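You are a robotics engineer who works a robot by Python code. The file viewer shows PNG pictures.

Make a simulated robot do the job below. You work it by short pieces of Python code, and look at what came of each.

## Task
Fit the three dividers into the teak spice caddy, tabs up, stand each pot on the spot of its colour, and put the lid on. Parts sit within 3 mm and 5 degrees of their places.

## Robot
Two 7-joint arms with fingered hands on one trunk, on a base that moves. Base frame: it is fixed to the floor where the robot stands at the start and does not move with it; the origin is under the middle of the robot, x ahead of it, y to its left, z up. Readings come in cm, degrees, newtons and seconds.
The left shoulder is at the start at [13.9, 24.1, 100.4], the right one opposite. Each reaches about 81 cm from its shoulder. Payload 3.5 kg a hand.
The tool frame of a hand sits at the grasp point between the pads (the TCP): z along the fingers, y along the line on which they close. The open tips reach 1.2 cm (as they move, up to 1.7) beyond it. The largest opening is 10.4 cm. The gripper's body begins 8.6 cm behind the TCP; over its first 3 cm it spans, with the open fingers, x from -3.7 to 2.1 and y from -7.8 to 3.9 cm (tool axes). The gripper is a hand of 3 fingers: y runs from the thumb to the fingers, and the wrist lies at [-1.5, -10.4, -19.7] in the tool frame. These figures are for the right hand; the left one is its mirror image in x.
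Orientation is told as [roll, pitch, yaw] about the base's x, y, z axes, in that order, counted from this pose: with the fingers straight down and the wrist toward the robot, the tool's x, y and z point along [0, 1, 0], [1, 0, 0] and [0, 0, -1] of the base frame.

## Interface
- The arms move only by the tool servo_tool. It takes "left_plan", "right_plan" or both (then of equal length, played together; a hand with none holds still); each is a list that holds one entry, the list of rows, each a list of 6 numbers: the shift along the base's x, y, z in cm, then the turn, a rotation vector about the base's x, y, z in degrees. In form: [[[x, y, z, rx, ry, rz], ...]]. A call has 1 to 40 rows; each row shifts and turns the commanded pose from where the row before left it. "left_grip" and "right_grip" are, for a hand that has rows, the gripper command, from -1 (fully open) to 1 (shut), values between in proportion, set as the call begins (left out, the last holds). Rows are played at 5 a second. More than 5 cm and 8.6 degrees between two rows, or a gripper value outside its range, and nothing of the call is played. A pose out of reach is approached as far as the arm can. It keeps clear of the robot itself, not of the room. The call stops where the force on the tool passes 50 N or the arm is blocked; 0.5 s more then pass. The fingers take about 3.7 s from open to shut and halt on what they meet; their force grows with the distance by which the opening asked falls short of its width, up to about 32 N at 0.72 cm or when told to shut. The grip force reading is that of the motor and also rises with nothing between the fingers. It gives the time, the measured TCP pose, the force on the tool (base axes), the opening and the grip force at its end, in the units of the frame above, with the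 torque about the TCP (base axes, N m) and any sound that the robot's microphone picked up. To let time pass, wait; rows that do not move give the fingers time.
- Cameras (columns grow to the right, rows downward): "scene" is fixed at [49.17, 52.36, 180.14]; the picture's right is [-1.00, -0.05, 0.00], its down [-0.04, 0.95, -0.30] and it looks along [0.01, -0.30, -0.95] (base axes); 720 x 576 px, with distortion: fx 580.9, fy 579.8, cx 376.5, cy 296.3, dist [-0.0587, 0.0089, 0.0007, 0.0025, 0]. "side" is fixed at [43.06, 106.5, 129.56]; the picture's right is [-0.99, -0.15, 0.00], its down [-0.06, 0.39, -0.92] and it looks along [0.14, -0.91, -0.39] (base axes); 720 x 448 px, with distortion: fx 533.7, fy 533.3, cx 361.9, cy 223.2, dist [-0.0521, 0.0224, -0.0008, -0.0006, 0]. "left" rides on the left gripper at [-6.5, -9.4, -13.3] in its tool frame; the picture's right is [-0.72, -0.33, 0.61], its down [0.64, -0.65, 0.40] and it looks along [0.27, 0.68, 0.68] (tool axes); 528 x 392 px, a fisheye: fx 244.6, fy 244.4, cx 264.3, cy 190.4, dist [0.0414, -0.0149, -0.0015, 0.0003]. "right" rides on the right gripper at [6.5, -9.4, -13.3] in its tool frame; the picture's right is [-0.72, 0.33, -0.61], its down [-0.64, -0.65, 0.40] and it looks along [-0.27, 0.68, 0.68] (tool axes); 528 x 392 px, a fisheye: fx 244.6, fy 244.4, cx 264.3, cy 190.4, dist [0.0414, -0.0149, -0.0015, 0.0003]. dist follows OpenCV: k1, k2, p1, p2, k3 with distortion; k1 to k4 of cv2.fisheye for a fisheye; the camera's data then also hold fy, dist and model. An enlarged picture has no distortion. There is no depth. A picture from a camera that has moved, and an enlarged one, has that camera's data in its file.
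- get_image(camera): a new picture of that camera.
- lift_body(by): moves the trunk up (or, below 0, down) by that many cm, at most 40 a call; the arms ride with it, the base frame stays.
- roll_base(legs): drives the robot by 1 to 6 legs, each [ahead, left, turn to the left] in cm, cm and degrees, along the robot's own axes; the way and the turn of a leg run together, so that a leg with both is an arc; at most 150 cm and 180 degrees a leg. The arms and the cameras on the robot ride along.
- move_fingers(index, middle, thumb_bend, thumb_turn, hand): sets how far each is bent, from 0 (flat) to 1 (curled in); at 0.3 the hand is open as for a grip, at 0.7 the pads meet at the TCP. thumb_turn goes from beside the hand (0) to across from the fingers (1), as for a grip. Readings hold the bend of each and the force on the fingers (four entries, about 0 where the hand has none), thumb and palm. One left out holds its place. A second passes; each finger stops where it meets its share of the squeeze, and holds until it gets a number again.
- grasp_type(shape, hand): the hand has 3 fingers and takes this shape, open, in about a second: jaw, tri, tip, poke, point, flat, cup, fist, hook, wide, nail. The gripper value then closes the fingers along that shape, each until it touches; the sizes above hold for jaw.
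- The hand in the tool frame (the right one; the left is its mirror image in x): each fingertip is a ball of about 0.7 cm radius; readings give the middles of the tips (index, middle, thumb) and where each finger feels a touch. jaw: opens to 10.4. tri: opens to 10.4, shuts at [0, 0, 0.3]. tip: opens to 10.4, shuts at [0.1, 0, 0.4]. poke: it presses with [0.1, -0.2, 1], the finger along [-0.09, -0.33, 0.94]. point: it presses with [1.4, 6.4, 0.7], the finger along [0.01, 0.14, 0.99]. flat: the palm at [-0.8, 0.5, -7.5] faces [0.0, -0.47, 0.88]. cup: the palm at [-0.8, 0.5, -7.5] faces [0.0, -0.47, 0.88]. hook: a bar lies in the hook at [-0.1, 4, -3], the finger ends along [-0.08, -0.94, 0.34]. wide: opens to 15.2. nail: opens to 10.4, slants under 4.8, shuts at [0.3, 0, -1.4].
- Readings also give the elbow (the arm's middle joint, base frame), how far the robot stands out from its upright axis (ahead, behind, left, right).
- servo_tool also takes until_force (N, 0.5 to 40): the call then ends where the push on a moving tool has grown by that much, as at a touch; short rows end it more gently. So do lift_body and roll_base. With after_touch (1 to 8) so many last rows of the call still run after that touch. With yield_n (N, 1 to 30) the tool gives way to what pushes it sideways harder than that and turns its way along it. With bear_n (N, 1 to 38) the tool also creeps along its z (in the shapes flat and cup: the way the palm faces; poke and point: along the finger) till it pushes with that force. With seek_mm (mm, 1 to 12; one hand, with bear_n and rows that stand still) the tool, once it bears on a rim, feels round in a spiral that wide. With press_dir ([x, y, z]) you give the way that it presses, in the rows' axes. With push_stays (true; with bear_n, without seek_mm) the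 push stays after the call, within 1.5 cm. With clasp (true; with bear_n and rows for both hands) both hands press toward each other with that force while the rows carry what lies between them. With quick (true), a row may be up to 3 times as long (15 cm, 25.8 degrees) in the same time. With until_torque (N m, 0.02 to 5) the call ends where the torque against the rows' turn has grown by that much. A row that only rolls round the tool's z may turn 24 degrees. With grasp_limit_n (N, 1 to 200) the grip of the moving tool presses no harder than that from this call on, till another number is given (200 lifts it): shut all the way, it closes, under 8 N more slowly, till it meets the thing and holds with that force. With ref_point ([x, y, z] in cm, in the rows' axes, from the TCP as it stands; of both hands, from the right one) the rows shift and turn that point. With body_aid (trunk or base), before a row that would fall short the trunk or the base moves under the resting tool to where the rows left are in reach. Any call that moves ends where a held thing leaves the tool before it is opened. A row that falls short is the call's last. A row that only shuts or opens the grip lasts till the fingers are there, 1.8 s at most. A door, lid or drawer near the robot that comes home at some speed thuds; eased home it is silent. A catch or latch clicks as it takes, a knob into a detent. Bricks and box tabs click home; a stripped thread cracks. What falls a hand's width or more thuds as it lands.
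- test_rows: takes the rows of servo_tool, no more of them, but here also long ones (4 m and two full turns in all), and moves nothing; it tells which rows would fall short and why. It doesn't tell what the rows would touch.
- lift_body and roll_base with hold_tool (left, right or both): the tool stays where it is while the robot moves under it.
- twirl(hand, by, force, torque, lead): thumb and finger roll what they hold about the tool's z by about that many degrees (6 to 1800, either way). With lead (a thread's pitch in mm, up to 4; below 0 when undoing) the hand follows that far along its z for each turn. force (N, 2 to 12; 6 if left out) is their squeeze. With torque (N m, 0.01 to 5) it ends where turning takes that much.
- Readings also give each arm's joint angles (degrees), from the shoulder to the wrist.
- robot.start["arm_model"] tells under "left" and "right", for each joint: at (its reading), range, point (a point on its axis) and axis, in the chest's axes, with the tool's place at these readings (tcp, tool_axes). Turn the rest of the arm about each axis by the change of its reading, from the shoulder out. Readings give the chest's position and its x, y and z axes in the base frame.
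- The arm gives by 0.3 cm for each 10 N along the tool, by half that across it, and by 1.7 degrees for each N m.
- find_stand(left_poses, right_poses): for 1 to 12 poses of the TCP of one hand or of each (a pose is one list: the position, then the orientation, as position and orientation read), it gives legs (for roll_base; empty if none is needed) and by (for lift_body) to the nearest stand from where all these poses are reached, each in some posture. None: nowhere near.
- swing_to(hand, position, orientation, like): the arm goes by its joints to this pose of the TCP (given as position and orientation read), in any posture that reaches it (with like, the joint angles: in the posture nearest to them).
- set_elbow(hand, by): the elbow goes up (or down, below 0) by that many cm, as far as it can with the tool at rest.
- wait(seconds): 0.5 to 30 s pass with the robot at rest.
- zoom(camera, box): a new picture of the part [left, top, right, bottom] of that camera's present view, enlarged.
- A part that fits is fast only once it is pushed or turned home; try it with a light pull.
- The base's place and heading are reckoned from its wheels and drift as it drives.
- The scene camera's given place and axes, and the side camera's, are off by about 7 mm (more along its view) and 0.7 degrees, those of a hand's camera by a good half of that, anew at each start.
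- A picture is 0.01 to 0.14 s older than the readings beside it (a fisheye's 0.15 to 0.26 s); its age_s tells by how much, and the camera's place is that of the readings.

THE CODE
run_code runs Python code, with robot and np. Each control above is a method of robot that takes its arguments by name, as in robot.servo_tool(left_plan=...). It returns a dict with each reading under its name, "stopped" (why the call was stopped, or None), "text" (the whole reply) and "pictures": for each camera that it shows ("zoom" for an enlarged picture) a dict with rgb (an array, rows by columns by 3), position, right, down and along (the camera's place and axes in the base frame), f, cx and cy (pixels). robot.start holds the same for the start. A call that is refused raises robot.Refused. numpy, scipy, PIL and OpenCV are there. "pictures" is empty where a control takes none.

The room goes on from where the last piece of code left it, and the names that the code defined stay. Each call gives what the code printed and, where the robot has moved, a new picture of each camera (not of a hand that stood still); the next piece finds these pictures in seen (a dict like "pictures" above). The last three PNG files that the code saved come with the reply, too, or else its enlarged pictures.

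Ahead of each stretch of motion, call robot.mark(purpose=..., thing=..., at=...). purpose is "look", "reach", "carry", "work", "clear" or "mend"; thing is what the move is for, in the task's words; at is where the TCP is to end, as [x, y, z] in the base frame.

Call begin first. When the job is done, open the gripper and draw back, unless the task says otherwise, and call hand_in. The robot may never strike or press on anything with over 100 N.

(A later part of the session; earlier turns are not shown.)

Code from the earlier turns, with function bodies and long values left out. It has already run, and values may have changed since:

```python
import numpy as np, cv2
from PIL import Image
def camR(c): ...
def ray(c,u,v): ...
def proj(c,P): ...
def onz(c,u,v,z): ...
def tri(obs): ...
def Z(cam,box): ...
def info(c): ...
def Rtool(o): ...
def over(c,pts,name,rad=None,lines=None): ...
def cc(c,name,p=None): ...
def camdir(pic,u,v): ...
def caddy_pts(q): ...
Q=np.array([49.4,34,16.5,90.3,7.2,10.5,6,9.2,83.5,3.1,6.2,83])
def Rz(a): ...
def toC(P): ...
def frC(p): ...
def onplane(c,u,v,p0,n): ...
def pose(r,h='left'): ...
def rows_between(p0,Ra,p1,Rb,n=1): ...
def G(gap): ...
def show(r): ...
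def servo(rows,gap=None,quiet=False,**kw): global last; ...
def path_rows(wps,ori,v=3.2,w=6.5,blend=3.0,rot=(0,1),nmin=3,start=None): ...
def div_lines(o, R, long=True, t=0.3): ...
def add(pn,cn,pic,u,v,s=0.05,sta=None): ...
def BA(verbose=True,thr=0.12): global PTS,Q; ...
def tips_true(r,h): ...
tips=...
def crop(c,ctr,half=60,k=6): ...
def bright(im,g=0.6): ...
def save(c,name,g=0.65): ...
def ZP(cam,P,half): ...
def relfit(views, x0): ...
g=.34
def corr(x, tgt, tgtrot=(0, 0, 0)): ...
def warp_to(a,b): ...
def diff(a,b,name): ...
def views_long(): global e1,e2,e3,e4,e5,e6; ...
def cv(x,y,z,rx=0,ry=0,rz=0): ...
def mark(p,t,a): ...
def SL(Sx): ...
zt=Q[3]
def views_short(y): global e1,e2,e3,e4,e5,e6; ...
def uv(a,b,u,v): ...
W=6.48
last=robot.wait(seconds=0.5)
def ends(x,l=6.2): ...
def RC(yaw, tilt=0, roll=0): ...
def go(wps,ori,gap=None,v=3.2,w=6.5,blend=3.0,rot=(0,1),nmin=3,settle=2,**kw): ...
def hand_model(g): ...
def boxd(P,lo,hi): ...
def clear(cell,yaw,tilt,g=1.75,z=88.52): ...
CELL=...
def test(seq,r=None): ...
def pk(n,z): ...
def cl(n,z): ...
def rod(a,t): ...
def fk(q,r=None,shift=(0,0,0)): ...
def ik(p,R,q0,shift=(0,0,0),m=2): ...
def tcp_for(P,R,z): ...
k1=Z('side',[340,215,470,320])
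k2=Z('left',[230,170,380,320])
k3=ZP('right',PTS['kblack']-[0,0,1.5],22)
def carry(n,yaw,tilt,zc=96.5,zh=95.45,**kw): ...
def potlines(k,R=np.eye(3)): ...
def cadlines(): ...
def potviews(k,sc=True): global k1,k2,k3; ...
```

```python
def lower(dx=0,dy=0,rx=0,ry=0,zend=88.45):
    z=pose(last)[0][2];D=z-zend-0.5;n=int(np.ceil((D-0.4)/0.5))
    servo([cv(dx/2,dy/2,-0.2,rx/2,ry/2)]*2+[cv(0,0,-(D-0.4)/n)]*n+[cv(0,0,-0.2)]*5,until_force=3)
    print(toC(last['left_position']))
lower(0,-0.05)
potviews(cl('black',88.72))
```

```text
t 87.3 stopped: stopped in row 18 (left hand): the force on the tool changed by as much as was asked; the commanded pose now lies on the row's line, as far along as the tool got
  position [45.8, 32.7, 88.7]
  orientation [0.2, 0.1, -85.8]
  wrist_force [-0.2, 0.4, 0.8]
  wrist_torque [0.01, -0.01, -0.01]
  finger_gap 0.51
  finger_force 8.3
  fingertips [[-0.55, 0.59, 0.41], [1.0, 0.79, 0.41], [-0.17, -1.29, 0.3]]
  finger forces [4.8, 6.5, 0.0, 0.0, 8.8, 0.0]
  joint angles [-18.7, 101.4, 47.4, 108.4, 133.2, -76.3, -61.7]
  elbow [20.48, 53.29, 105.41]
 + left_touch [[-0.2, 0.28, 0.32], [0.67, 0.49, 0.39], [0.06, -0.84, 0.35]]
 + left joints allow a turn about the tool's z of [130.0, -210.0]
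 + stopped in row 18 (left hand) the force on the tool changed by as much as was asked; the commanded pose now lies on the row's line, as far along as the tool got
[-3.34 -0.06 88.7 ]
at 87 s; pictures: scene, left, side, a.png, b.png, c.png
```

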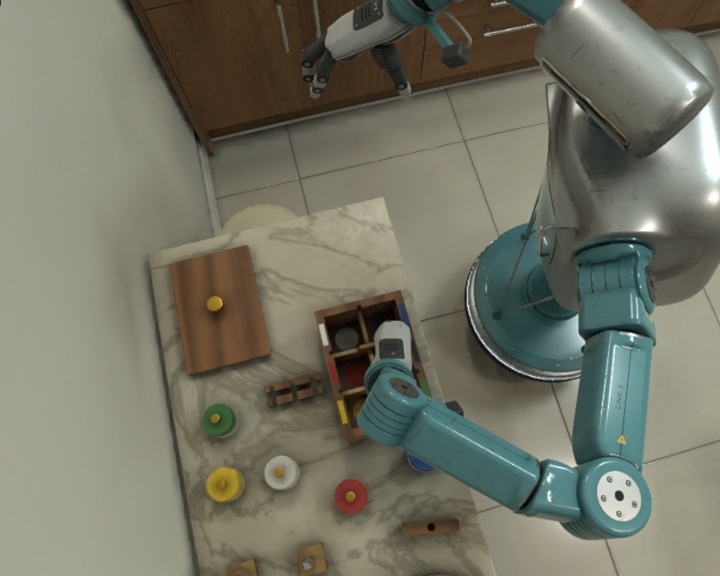

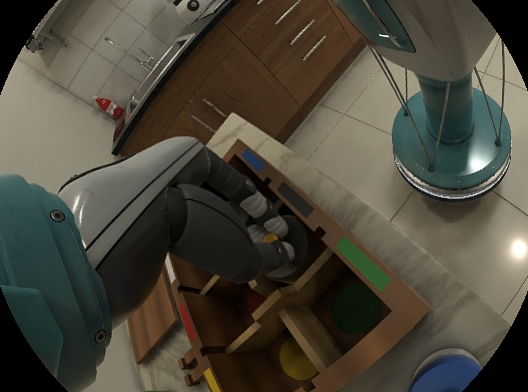

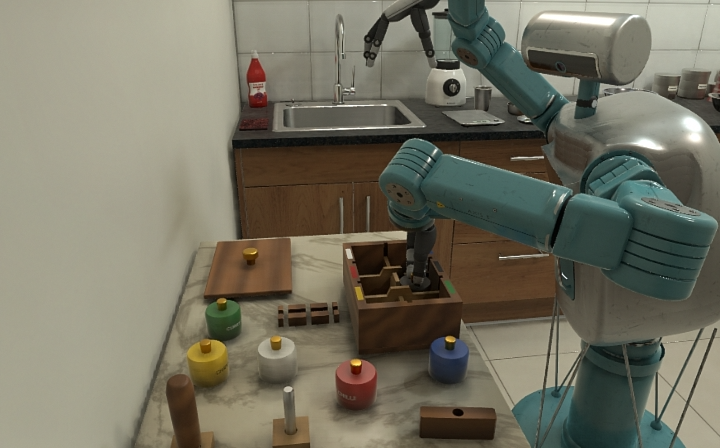

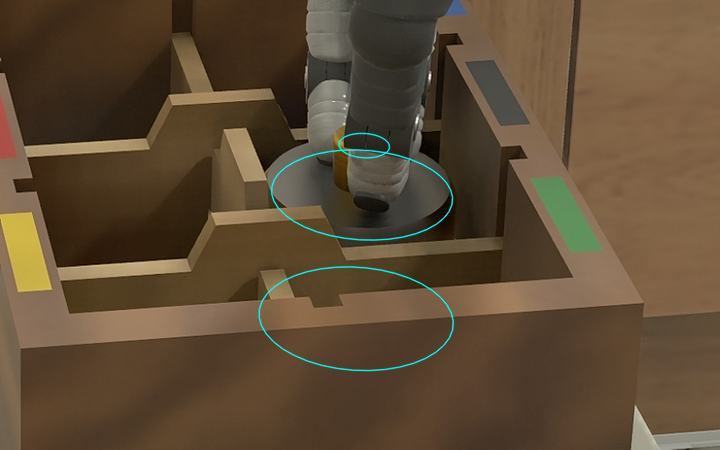

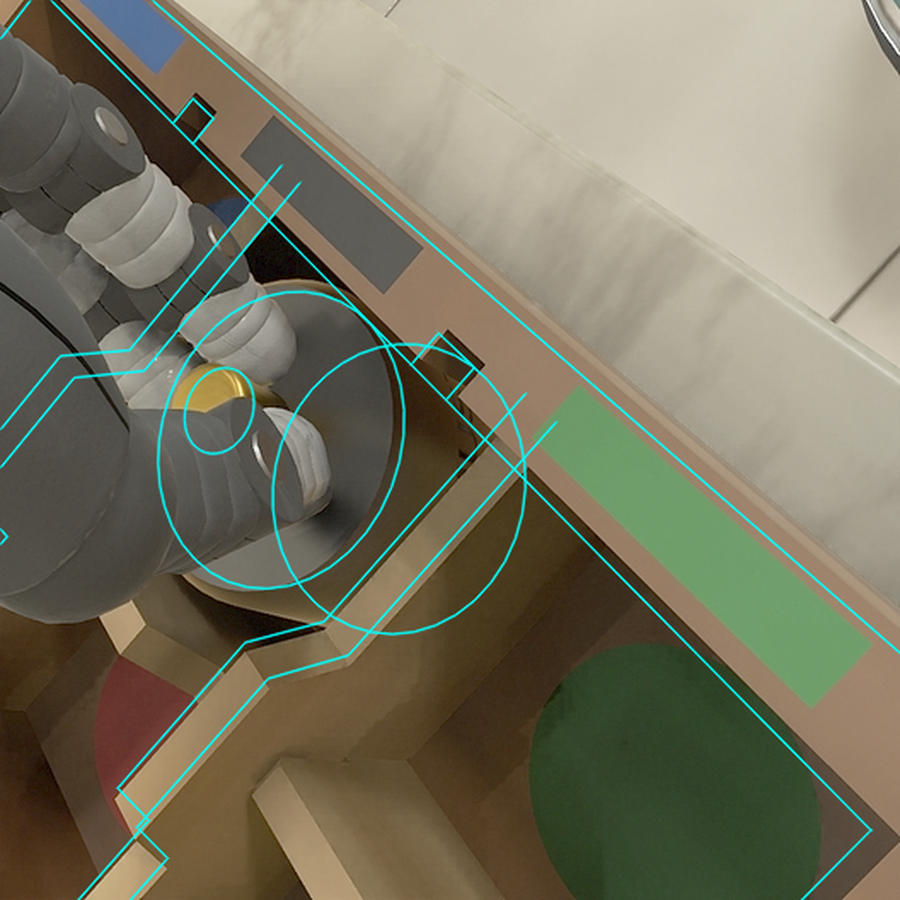

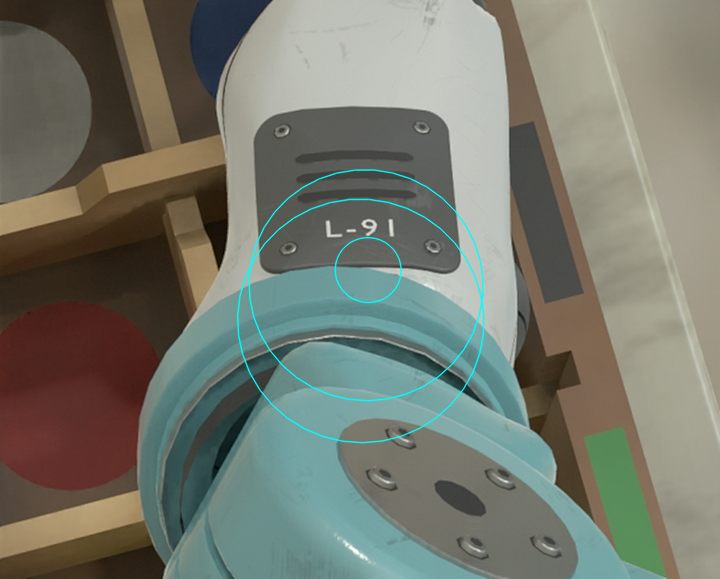

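```python
def release(n,gap=1.7):
    p=pose(last)[0];mark('clear',n+' pot',[p[0],p[1],92.5]);servo([[0]*6],gap=gap,quiet=True)
def reach(n,yaw,tilt,zc=93.0,zh=89.3,gap=2.6):
    R=RC(yaw,tilt);tg=tcp_for(PTS['k'+n],R,zh);p=pose(last)[0]
    mark('reach',n+' pot',[tg[0],tg[1],87.4]);D=np.linalg.norm((tg-p)[:2]);f=3/(D+zc-p[2]+zc-zh)
    go([[p[0],p[1],zc],[tg[0],tg[1],zc-0.7],tg],R,gap=gap,blend=2,v=3,w=8,rot=(f,0.95));print('target',tg)
def cellviews(ns):
    k=Z('scene',[310,300,440,440]);L=[]
    for n in ns: L+=potlines(cl(n,88.92))[:2]
    over(cc(dict(k,rgb=bright(k['rgb'],.75)),'scene'),[],'c.png',None,L)
    k=Z('side',[340,235,470,320]);over(cc(dict(k,rgb=bright(k['rgb'],.75)),'side'),[],'a.png',None,L)
def pickview(n):
    k2=Z('left',[230,170,380,320]);over(cc(k2,'left'),tips(last,'left'),'b.png',.7,potlines(PTS['k'+n]))
release('black');reach('red',-80,0);pickview('red');cellviews(['black'])
```

```text
t 91.6 stopped: None
  position [51.59, 54.02, 89.3]
  orientation [0.0, 0.2, -63.6]
  wrist_force [-0.9, 0.3, -0.1]
  wrist_torque [0.02, 0.0, -0.02]
  finger_gap 2.61
  finger_force 0.1
  fingertips [[-0.6, 1.98, 0.43], [1.05, 1.92, 0.36], [0.04, -2.12, 0.28]]
  finger forces [0.1, 0.0, 0.0, 0.0, 0.0, 0.0]
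  joint angles [-25.5, 107.1, 44.0, 58.4, 138.0, -89.1, -81.6]
  elbow [22.94, 52.42, 106.51]
 + left_mean force [-0.03, 0.13, -0.78]
 + right_mean force [-0.18, 0.32, 0.0]
 + left joints allow a turn about the tool's z of [30.0, -240.0]
target [51.64 53.94 89.3 ]
at 92 s; pictures: scene, left, side, b.png, c.png, a.png
```

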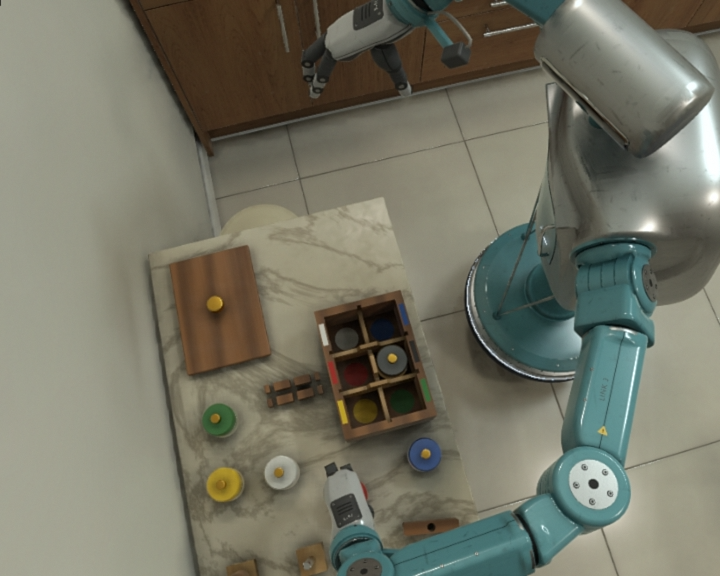

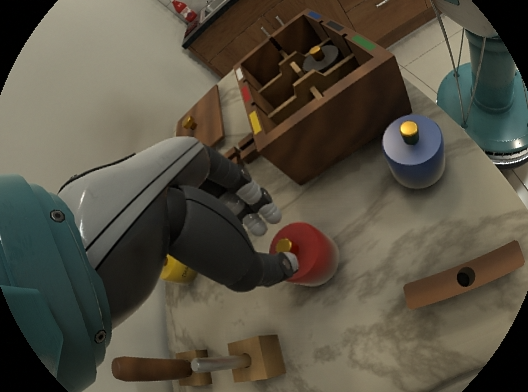

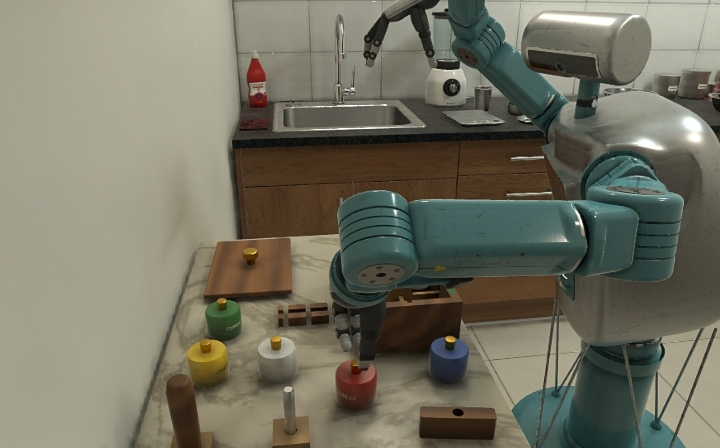

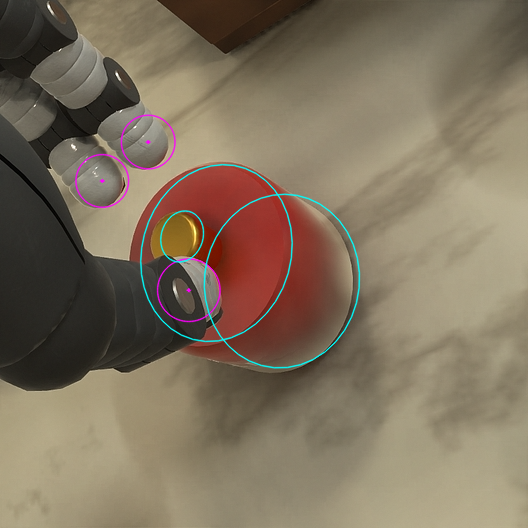

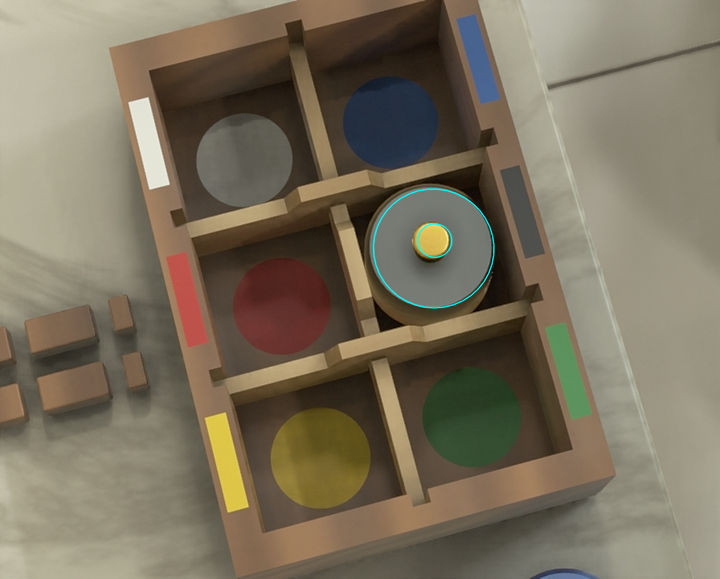

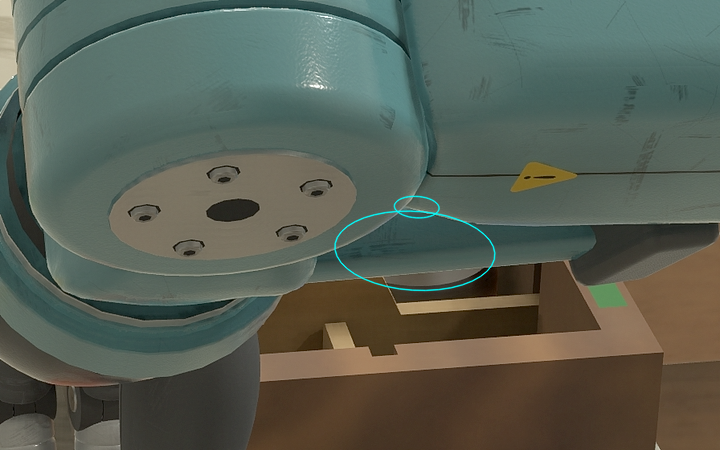

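```python
def grasp(n,yaw,tilt,z=87.42,dxy=(0,0)):
    R=RC(yaw,tilt);tg=tcp_for(PTS['k'+n],R,z);tg[:2]+=dxy
    go([tg],R,v=1.0,settle=0,quiet=True);r=servo([[0]*6]*5,gap=0,grasp_limit_n=8)
    return min(np.array(r['left_finger forces'])[[0,1,4]])>1
if grasp('red',-80,0): carry('red',-103,0,zh=95.55)
```

```text
t 94.7 stopped: None
  position [51.57, 53.93, 87.49]
  orientation [-0.2, -0.2, -63.1]
  wrist_force [0.0, -1.3, -0.6]
  wrist_torque [0.01, -0.02, 0.01]
  finger_gap 0.79
  finger_force 5.8
  fingertips [[-0.46, 0.54, 0.24], [1.15, 1.02, 0.4], [0.0, -1.33, 0.16]]
  finger forces [1.9, 4.2, 0.1, 0.0, 4.3, 0.1]
  joint angles [-26.7, 105.6, 43.5, 60.4, 138.1, -86.6, -81.9]
  elbow [22.4, 52.43, 105.82]
 + left_mean force [0.04, -0.15, 0.14]
 + left_touch [[-0.07, 0.24, 0.31], [0.92, 0.61, 0.27], [0.31, -0.79, 0.11]]
 + right_mean force [-0.08, 0.03, -0.13]
 + left joints allow a turn about the tool's z of [40.0, -250.0]
t 98.0 stopped: None
  position [51.91, 34.48, 95.39]
  orientation [0.2, -0.1, -86.3]
  wrist_force [0.1, 0.8, -1.8]
  wrist_torque [0.0, -0.02, 0.01]
  finger_gap 0.5
  finger_force 8.1
  fingertips [[-0.64, 0.35, 0.23], [1.22, 1.01, 0.43], [-0.03, -1.08, 0.32]]
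  finger forces [1.6, 7.5, 0.1, 0.0, 7.2, 0.1]
  joint angles [-20.7, 116.6, 49.1, 85.8, 144.5, -83.7, -70.3]
  elbow [25.4, 50.04, 110.59]
 + left_mean force [-0.23, -0.17, -0.82]
 + left_touch [[-0.09, 0.12, 0.21], [0.82, 0.57, 0.43], [0.33, -0.68, 0.26]]
 + right_mean force [-0.19, -0.18, 0.03]
 + left joints allow a turn about the tool's z of [70.0, -220.0]
target [51.73 34.51 95.55]
at 98 s; pictures: scene, left, side, a.png, b.png, c.png
```

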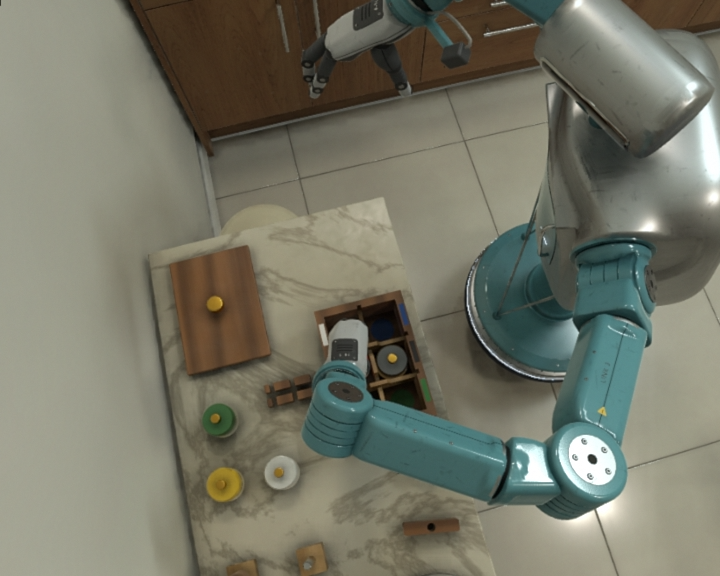

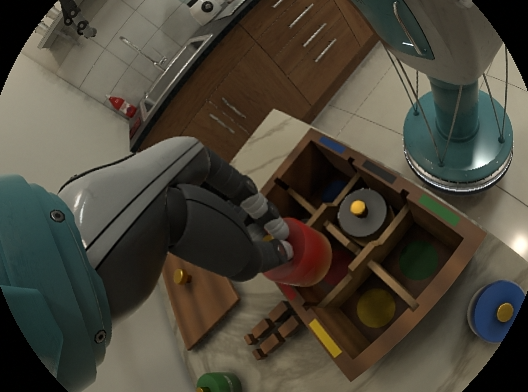

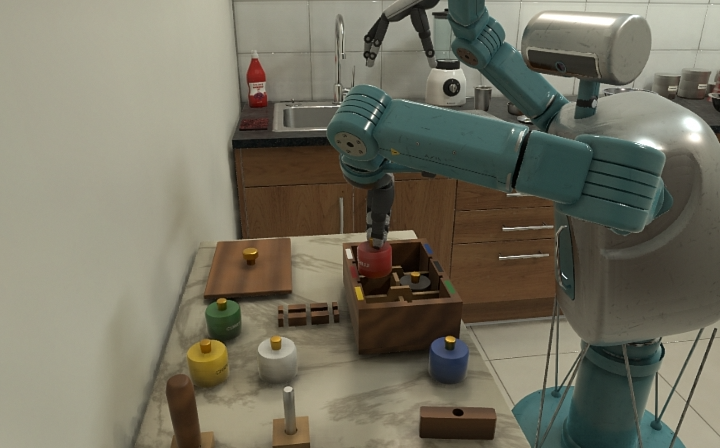

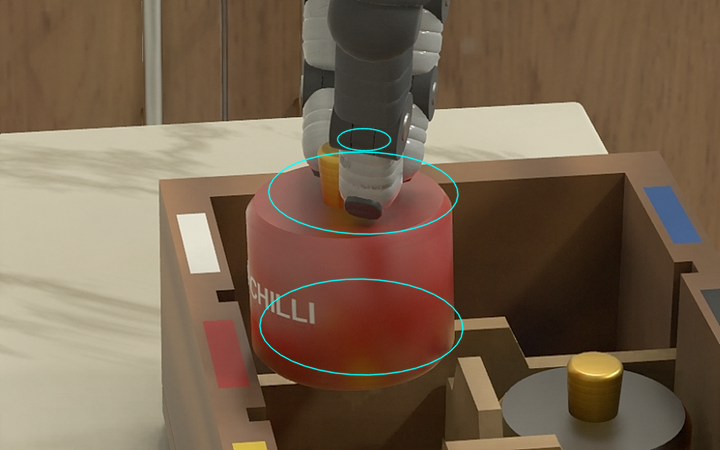

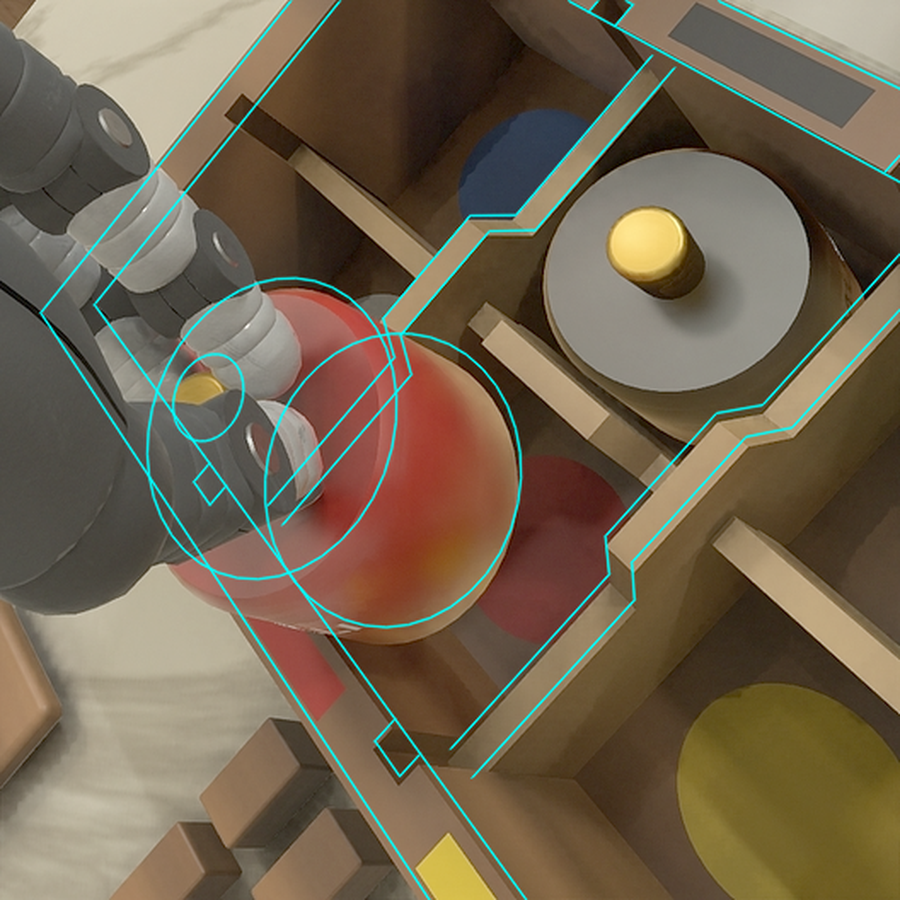

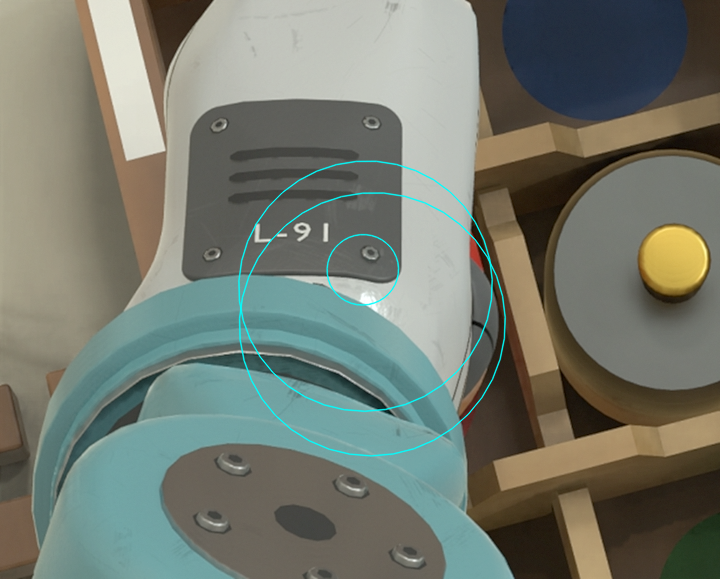

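```python
def lower(dx=0,dy=0,rx=0,ry=0,zend=88.65):
    z=pose(last)[0][2];D=z-zend-0.4;n=int(np.ceil((D-0.3)/0.5))
    servo([cv(dx*.55,dy*.55,-0.03,rx/2,ry/2),cv(dx*.45,dy*.45,-0.27,rx/2,ry/2)]+[cv(0,0,-(D-0.3)/n)]*n+[cv(0,0,-0.2)]*4,until_force=3)
    print(toC(last['left_position']))
lower(-0.38,0.1,-0.4,-1.3)
potviews(cl('red',88.92))
```

```text
t 102.5 stopped: stopped in row 19 (left hand): the force on the tool changed by as much as was asked; the commanded pose now lies on the row's line, as far along as the tool got
  position [51.4, 34.41, 88.82]
  orientation [1.5, -0.1, -86.3]
  wrist_force [-0.1, -0.1, 1.6]
  wrist_torque [0.01, -0.01, -0.01]
  finger_gap 0.49
  finger_force 8.1
  fingertips [[-0.6, 0.26, 0.32], [1.22, 1.01, 0.43], [-0.05, -1.23, 0.34]]
  finger forces [1.1, 8.3, 0.0, 0.0, 8.2, 0.0]
  joint angles [-24.5, 111.6, 46.1, 93.5, 140.0, -74.8, -73.1]
  elbow [24.61, 51.27, 108.12]
 + left_touch [[-0.12, 0.21, 0.17], [0.83, 0.63, 0.34], [0.23, -0.69, 0.22]]
 + left joints allow a turn about the tool's z of [120.0, -220.0]
 + stopped in row 19 (left hand) the force on the tool changed by as much as was asked; the commanded pose now lies on the row's line, as far along as the tool got
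[ 2.51 -0.03 88.82]
at 102 s; pictures: scene, left, side, a.png, b.png, c.png
```

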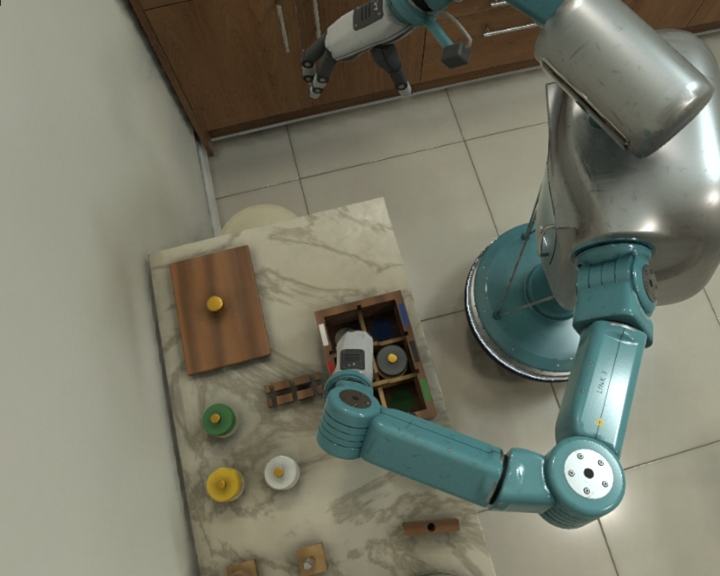

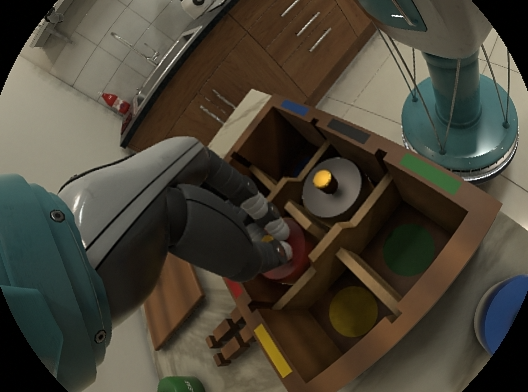

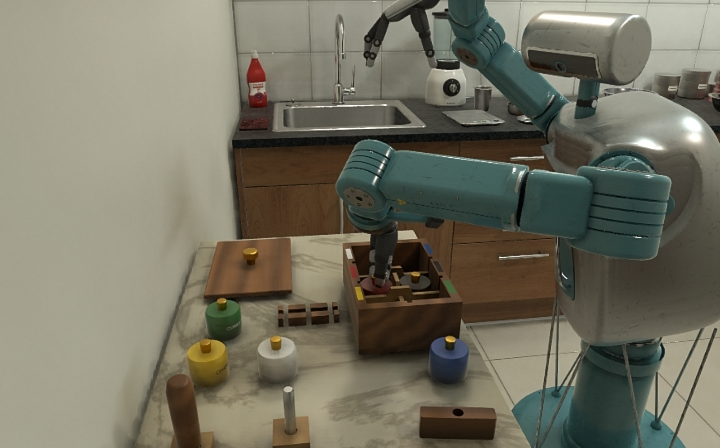

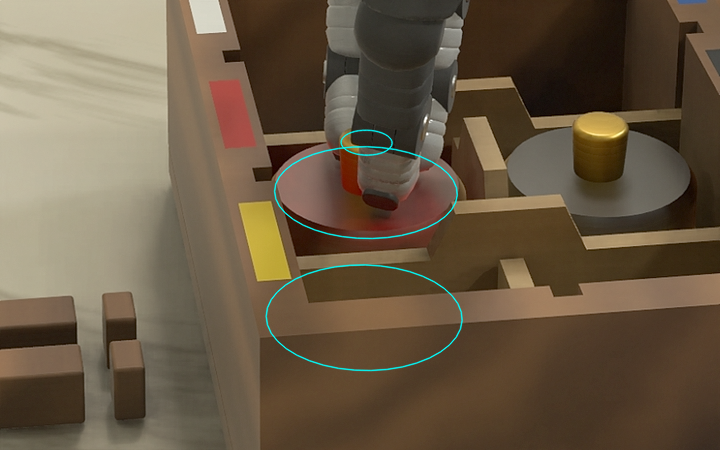

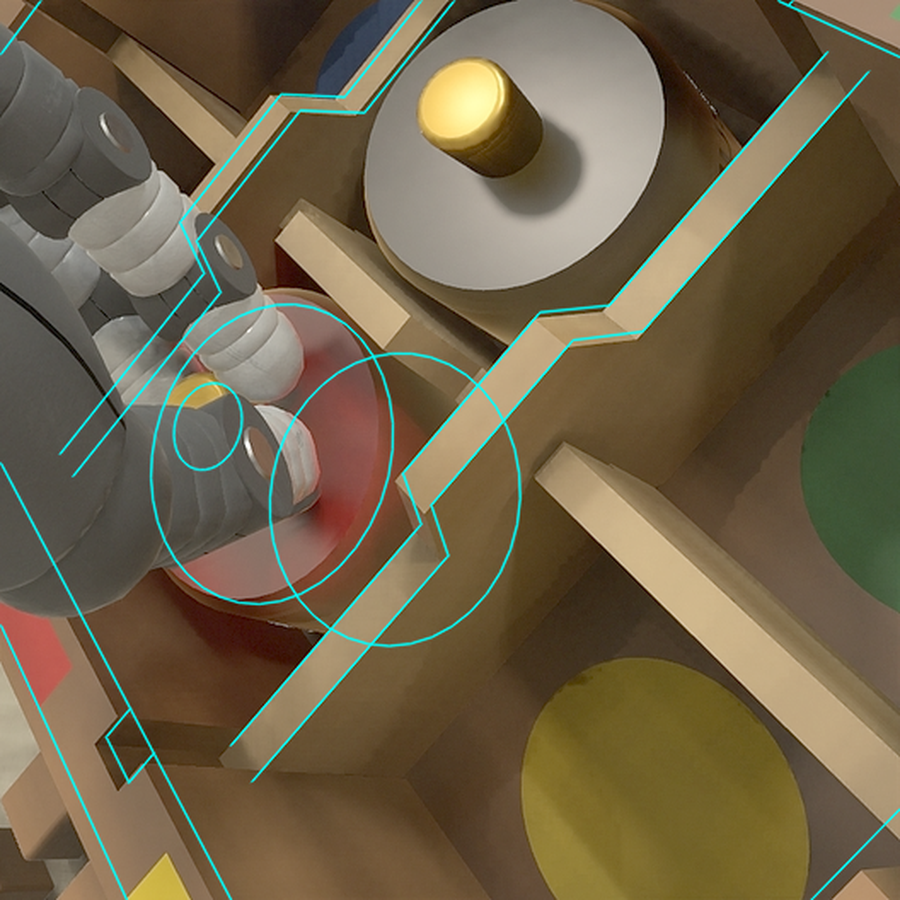

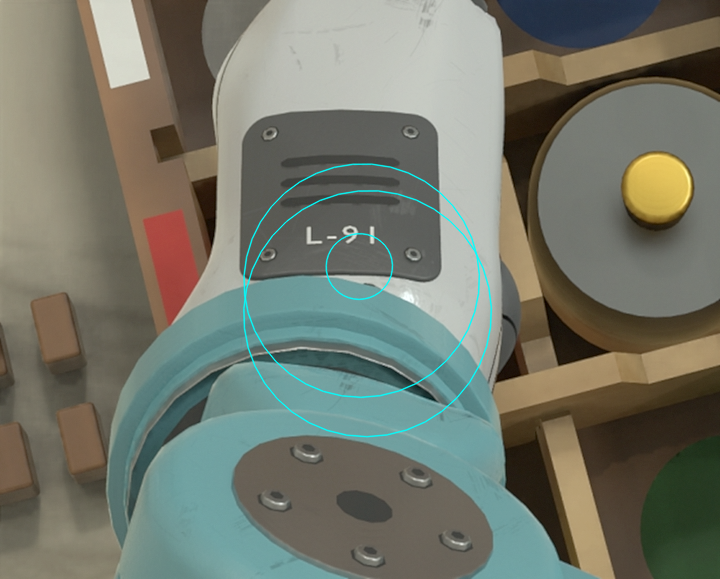

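```python
servo([cv(0,0.13,0.02)],quiet=True)
release('red',1.6)
KO=np.array([0.1,-0.1,0.3])
test([(pose(last)[0]+[0,0,4],RC(-103,0)),(pk('yellow',92.3),RC(-5,2)),(pk('yellow',87.4),RC(-5,2)),(pk('yellow',95),RC(-5,2)),(cl('yellow',96.5),RC(-128,2)),(cl('yellow',88.7),RC(-128,2))])
```

```text
every row is in reach
at 105 s; pictures: scene, left, side
```

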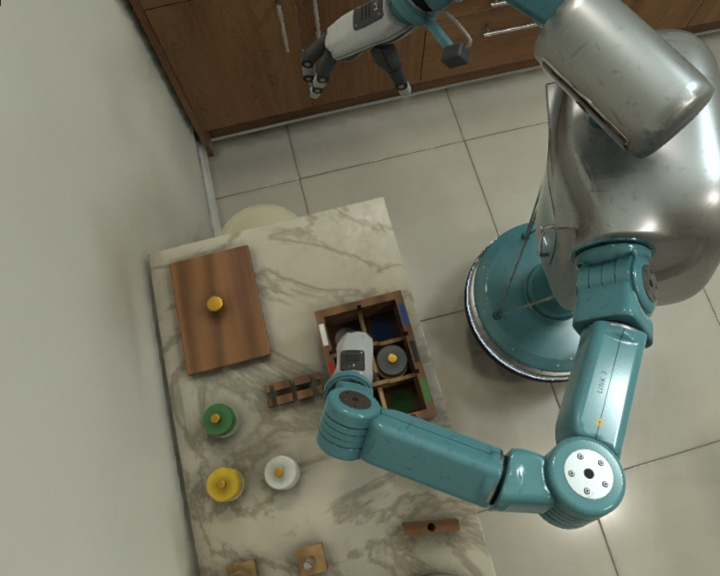

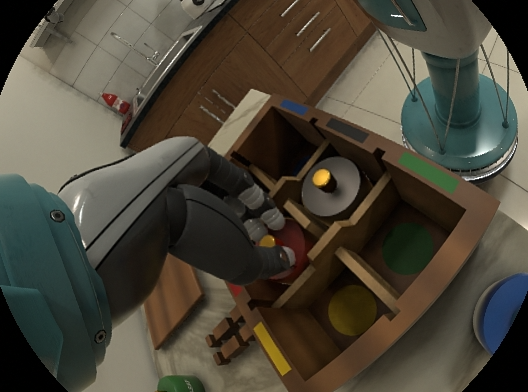

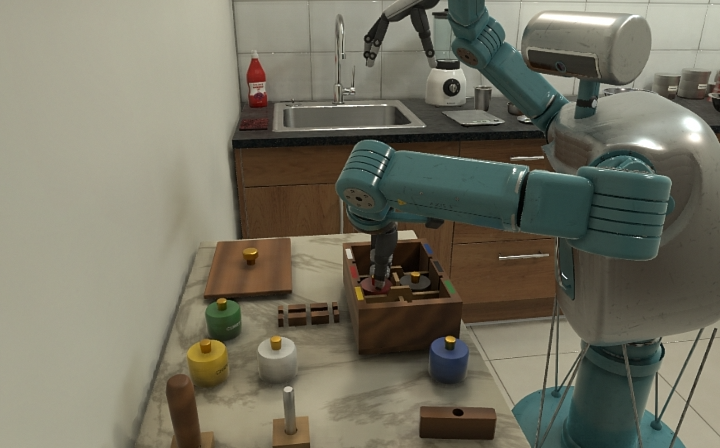

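```python
reach('yellow',-5,2);pickview('yellow');cellviews(['black','red'])
k1=ZP('side',PTS['kyellow'],60);over(cc(k1,'side'),tips(last,'left'),'a.png',.7,potlines(PTS['kyellow']))
```

```text
t 109.4 stopped: None
  position [71.9, 52.98, 89.1]
  orientation [0.2, 1.9, 11.6]
  wrist_force [-0.7, -0.4, -0.4]
  wrist_torque [0.02, 0.04, 0.03]
  finger_gap 2.42
  finger_force 0.0
  fingertips [[-0.55, 1.97, 0.38], [1.06, 1.98, 0.43], [-0.02, -2.02, 0.3]]
  finger forces [0.1, 0.0, 0.0, 0.0, 0.0, 0.0]
  joint angles [-41.7, 137.8, 33.4, 39.2, 133.4, -50.8, -4.5]
  elbow [35.7, 42.96, 109.37]
 + left_mean force [-0.28, 0.34, 0.1]
 + right_mean force [0.1, 0.16, -0.04]
 + left joints allow a turn about the tool's z of [10.0, -50.0]
target [71.99 53.23 89.3 ]
at 109 s; pictures: scene, left, side, b.png, c.png, a.png
```

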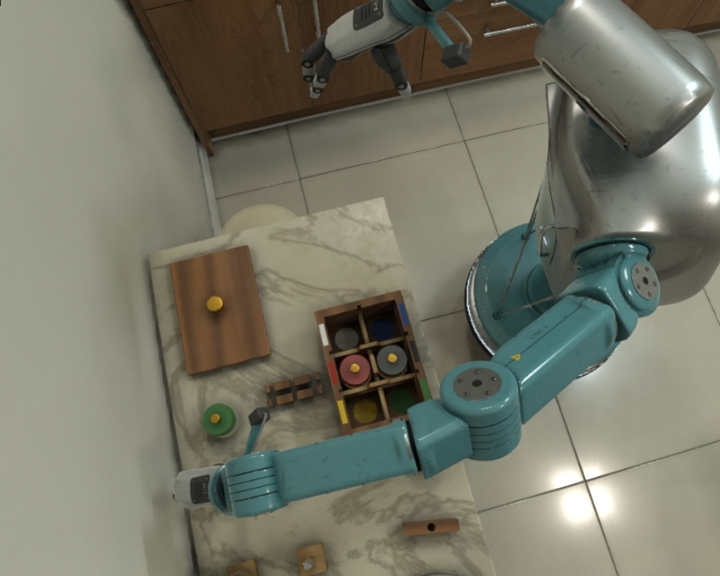

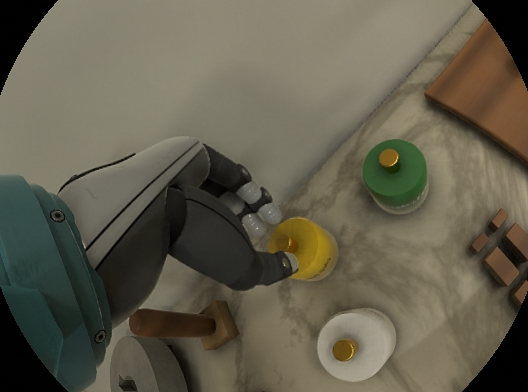

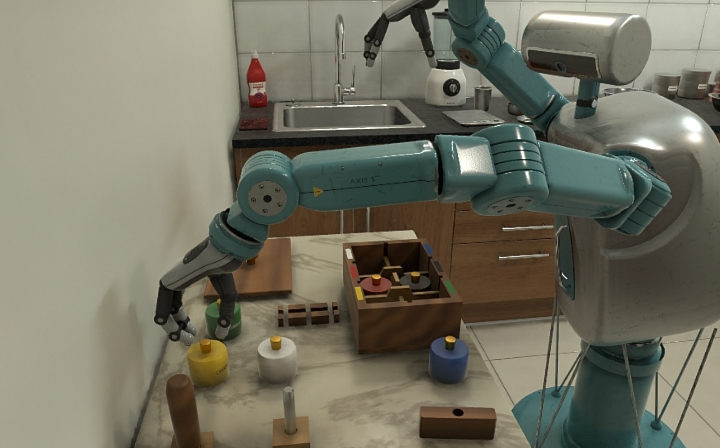

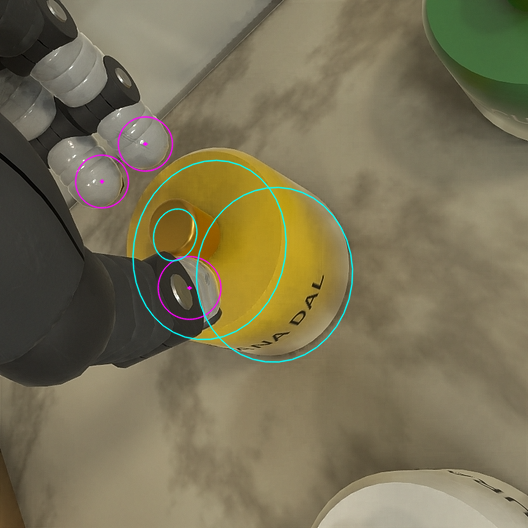

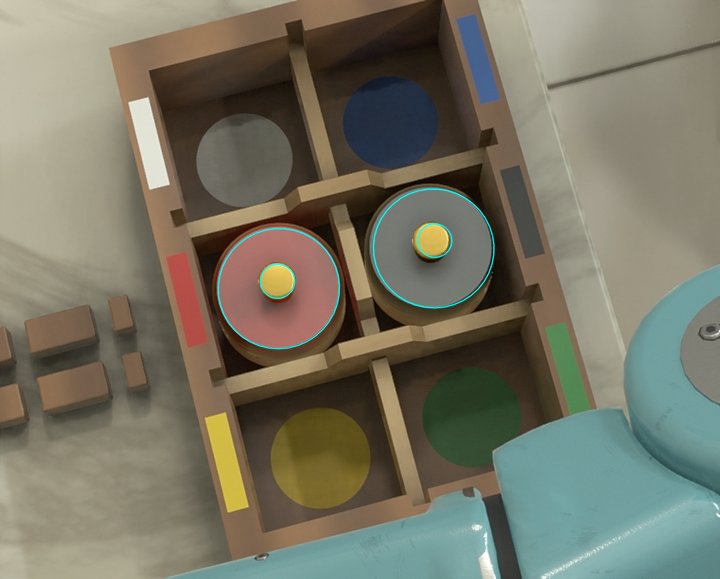

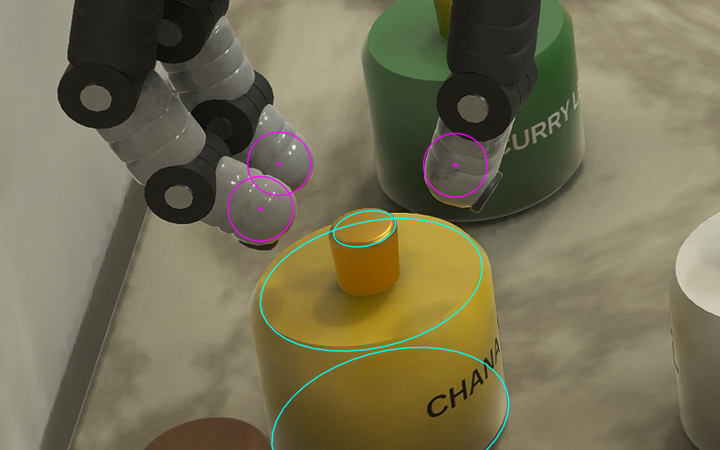

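```python
def carry(n,yaw,tilt,zc=96.6,zh=95.7,z1=None,**kw):
    p=pose(last)[0];R=RC(yaw,tilt);tg=tcp_for(cl(n,0),R,zh)
    mark('carry',n+' pot',[tg[0],tg[1],88.7])
    z1=z1 or zc;D=np.linalg.norm((tg-p)[:2]);f=3/(D+zc-p[2]+1)
    mid=[np.r_[(p*0.45+tg*0.55)[:2],zc]] if z1<zc else []
    go([[p[0],p[1],z1]]+mid+[[tg[0],tg[1],zc],tg],R,blend=1.8,v=2.8,w=8.3,rot=(f,0.98),**kw)
    print('target',tg);potviews(cl(n,pose(last)[0][2]+0.2))
if grasp('yellow',-5,2,z=87.4,dxy=(0.05,-0.05)):
    KO=np.array([0.3,-0.1,0.3]);carry('yellow',-128,2,z1=94.3)
```

```text
t 112.5 stopped: None
  position [72.19, 53.49, 87.6]
  orientation [0.0, 1.8, 11.7]
  wrist_force [-0.3, -1.5, 1.5]
  wrist_torque [-0.01, -0.08, 0.04]
  finger_gap 0.44
  finger_force 8.2
  fingertips [[-0.64, 0.92, 0.55], [1.12, 0.34, 0.24], [0.13, -1.41, 0.26]]
  finger forces [10.1, 1.0, 0.0, 0.0, 8.6, 0.0]
  joint angles [-44.9, 137.9, 34.8, 37.1, 134.3, -49.8, -6.1]
  elbow [36.16, 43.13, 108.48]
 + left_mean force [0.05, -0.09, 1.46]
 + left_touch [[-0.63, 0.6, 0.63], [0.51, 0.23, 0.28], [0.0, -0.91, 0.33]]
 + right_mean force [0.01, -0.03, -0.05]
 + left joints allow a turn about the tool's z of [10.0, -50.0]
at 113 s; pictures: scene, left, side
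```

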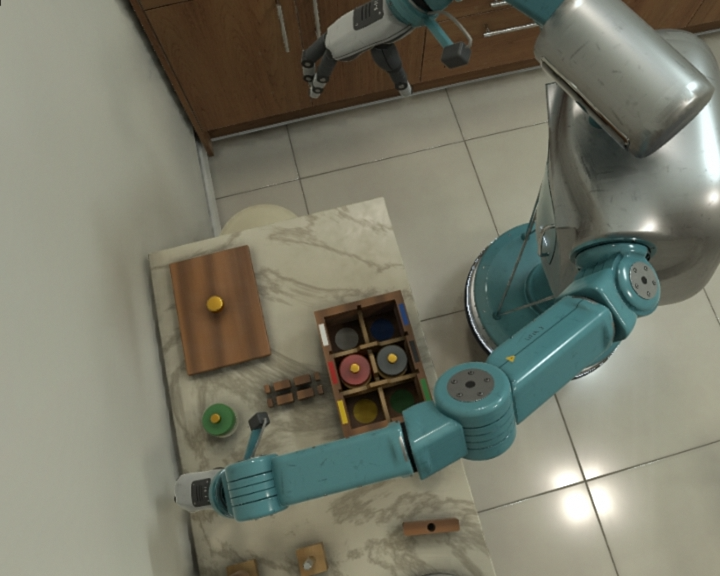

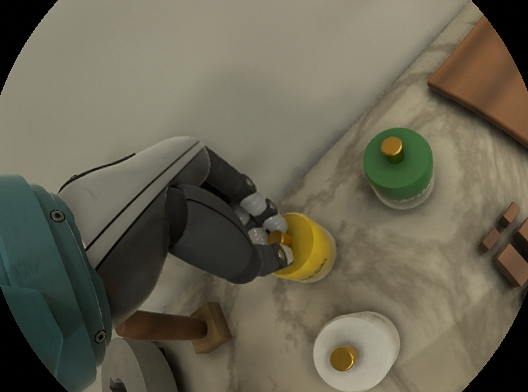

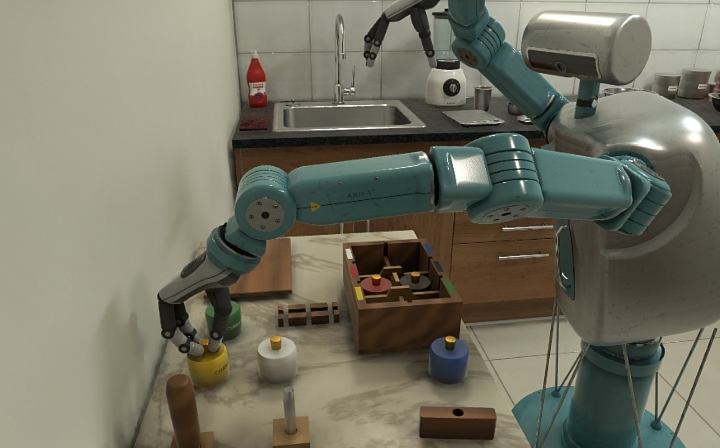

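```python
k1=ZP('side',PTS['kyellow']-[0,0,1.5],60);over(cc(k1,'side'),tips(last,'left'),'a.png',.7,potlines(PTS['kyellow']))
k2=Z('left',[230,180,360,310]);over(cc(k2,'left'),tips(last,'left'),'b.png',.7,potlines(PTS['kyellow']));save(k2,'c.png',.8)
```

```text
at 113 s; pictures: a.png, b.png, c.png
```

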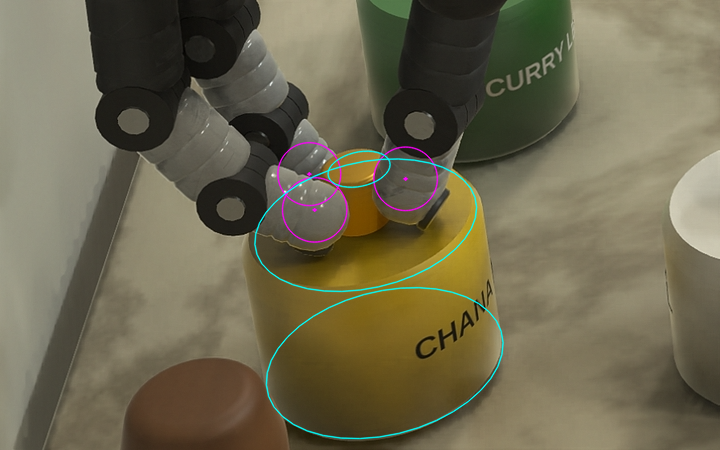

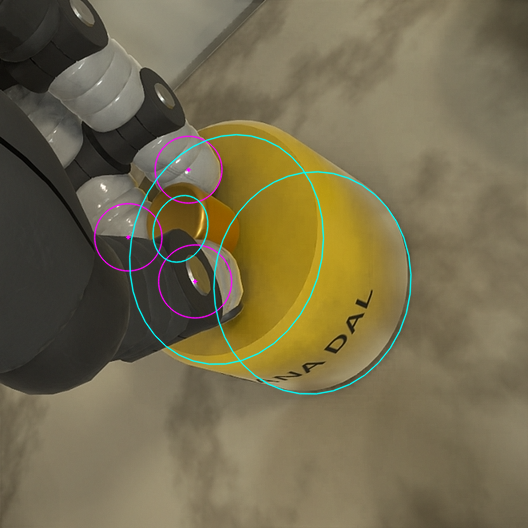

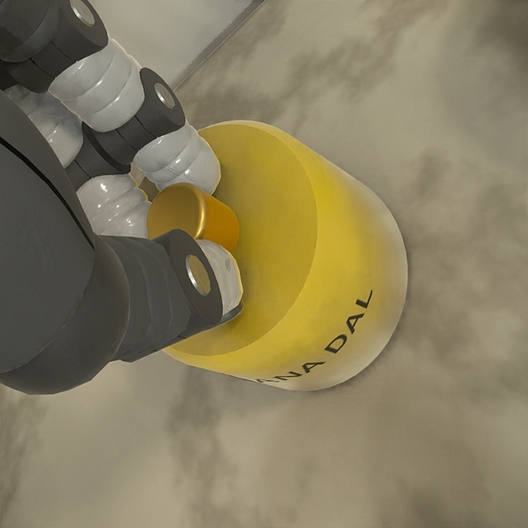

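```python
def clear(cell,yaw,tilt,ko,g=1.55,z=88.8):
    S=hand_model(g);R=Rz(-Q[2])@RC(yaw,tilt);t=np.array([cell[0],cell[1],z])-(R@ko)*[1,1,0]
    P=S[:,:3]@R.T+t;A=np.abs(P)
    dw=np.minimum(boxd(A,[5.96,-20,80],[7.25,20,90]),boxd(A,[-20,9.16,80],[20,10.5,90]))-S[:,3]
    dt=np.min([boxd(A,[-1,2.86,80],[1.5,3.46,88.67]),boxd(A,[-1,2.86,80],[1.8,3.46,88.1]),boxd(A,[-1,-1,80],[.3,1.5,88.67]),boxd(A,[-1,-1,80],[.3,1.8,88.1])],0)-S[:,3]
    return round(float(dw.min()),2),round(float(dt.min()),2)
KO=np.array([-0.25,-0.15,0.3])
print([(y,clear(CELL['yellow'],y,0,KO)) for y in range(-140,-70,10)])
for ko in ([-.25,-.15,.3],[.3,-.1,.3],[.55,-.1,.3]):
  for n,ys in dict(green=range(-70,-20,10),blue=range(20,70,10),white=range(50,120,10)).items(): print(ko,n,[(y,clear(CELL[n],y,0,np.array(ko))) for y in ys])
```

```text
[(-140, (0.11, 0.19)), (-130, (0.18, 0.44)), (-120, (0.13, 0.69)), (-110, (0.11, 0.63)), (-100, (0.05, 0.73)), (-90, (0.0, 0.9)), (-80, (-0.3, 1.09))]
[-0.25, -0.15, 0.3] green [(-70, (0.03, 0.38)), (-60, (0.05, 0.59)), (-50, (0.11, 0.63)), (-40, (0.19, 0.74)), (-30, (0.12, 0.88))]
[-0.25, -0.15, 0.3] blue [(20, (0.01, 0.04)), (30, (0.03, -0.07)), (40, (0.11, 0.19)), (50, (0.18, 0.44)), (60, (0.13, 0.69))]
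[-0.25, -0.15, 0.3] white [(50, (-0.06, 0.88)), (60, (0.13, 0.59)), (70, (0.11, 0.34)), (80, (0.05, 0.04)), (90, (0.0, -0.07)), (100, (-0.0, 0.14)), (110, (0.03, 0.38))]
[0.3, -0.1, 0.3] green [(-70, (0.11, 0.31)), (-60, (0.12, 0.44)), (-50, (0.13, 0.68)), (-40, (0.06, 0.55)), (-30, (-0.04, 0.57))]
[0.3, -0.1, 0.3] blue [(20, (0.11, 0.33)), (30, (0.12, 0.22)), (40, (0.14, 0.14)), (50, (0.08, 0.34)), (60, (-0.02, 0.5))]
[0.3, -0.1, 0.3] white [(50, (-0.35, 1.41)), (60, (-0.17, 1.11)), (70, (-0.04, 0.82)), (80, (-0.05, 0.41)), (90, (-0.03, 0.21)), (100, (0.02, 0.14)), (110, (0.11, 0.31))]
[0.55, -0.1, 0.3] green [(-70, (0.11, 0.26)), (-60, (0.19, 0.39)), (-50, (0.05, 0.58)), (-40, (-0.07, 0.52)), (-30, (-0.07, 0.44))]
[0.55, -0.1, 0.3] blue [(20, (0.11, 0.41)), (30, (0.19, 0.33)), (40, (0.07, 0.2)), (50, (-0.07, 0.26)), (60, (-0.07, 0.4))]
[0.55, -0.1, 0.3] white [(50, (-0.47, 1.65)), (60, (-0.31, 1.35)), (70, (-0.09, 1.05)), (80, (-0.09, 0.59)), (90, (-0.03, 0.33)), (100, (0.05, 0.2)), (110, (0.11, 0.26))]
at 113 s; pictures: none, as the robot has not moved
```

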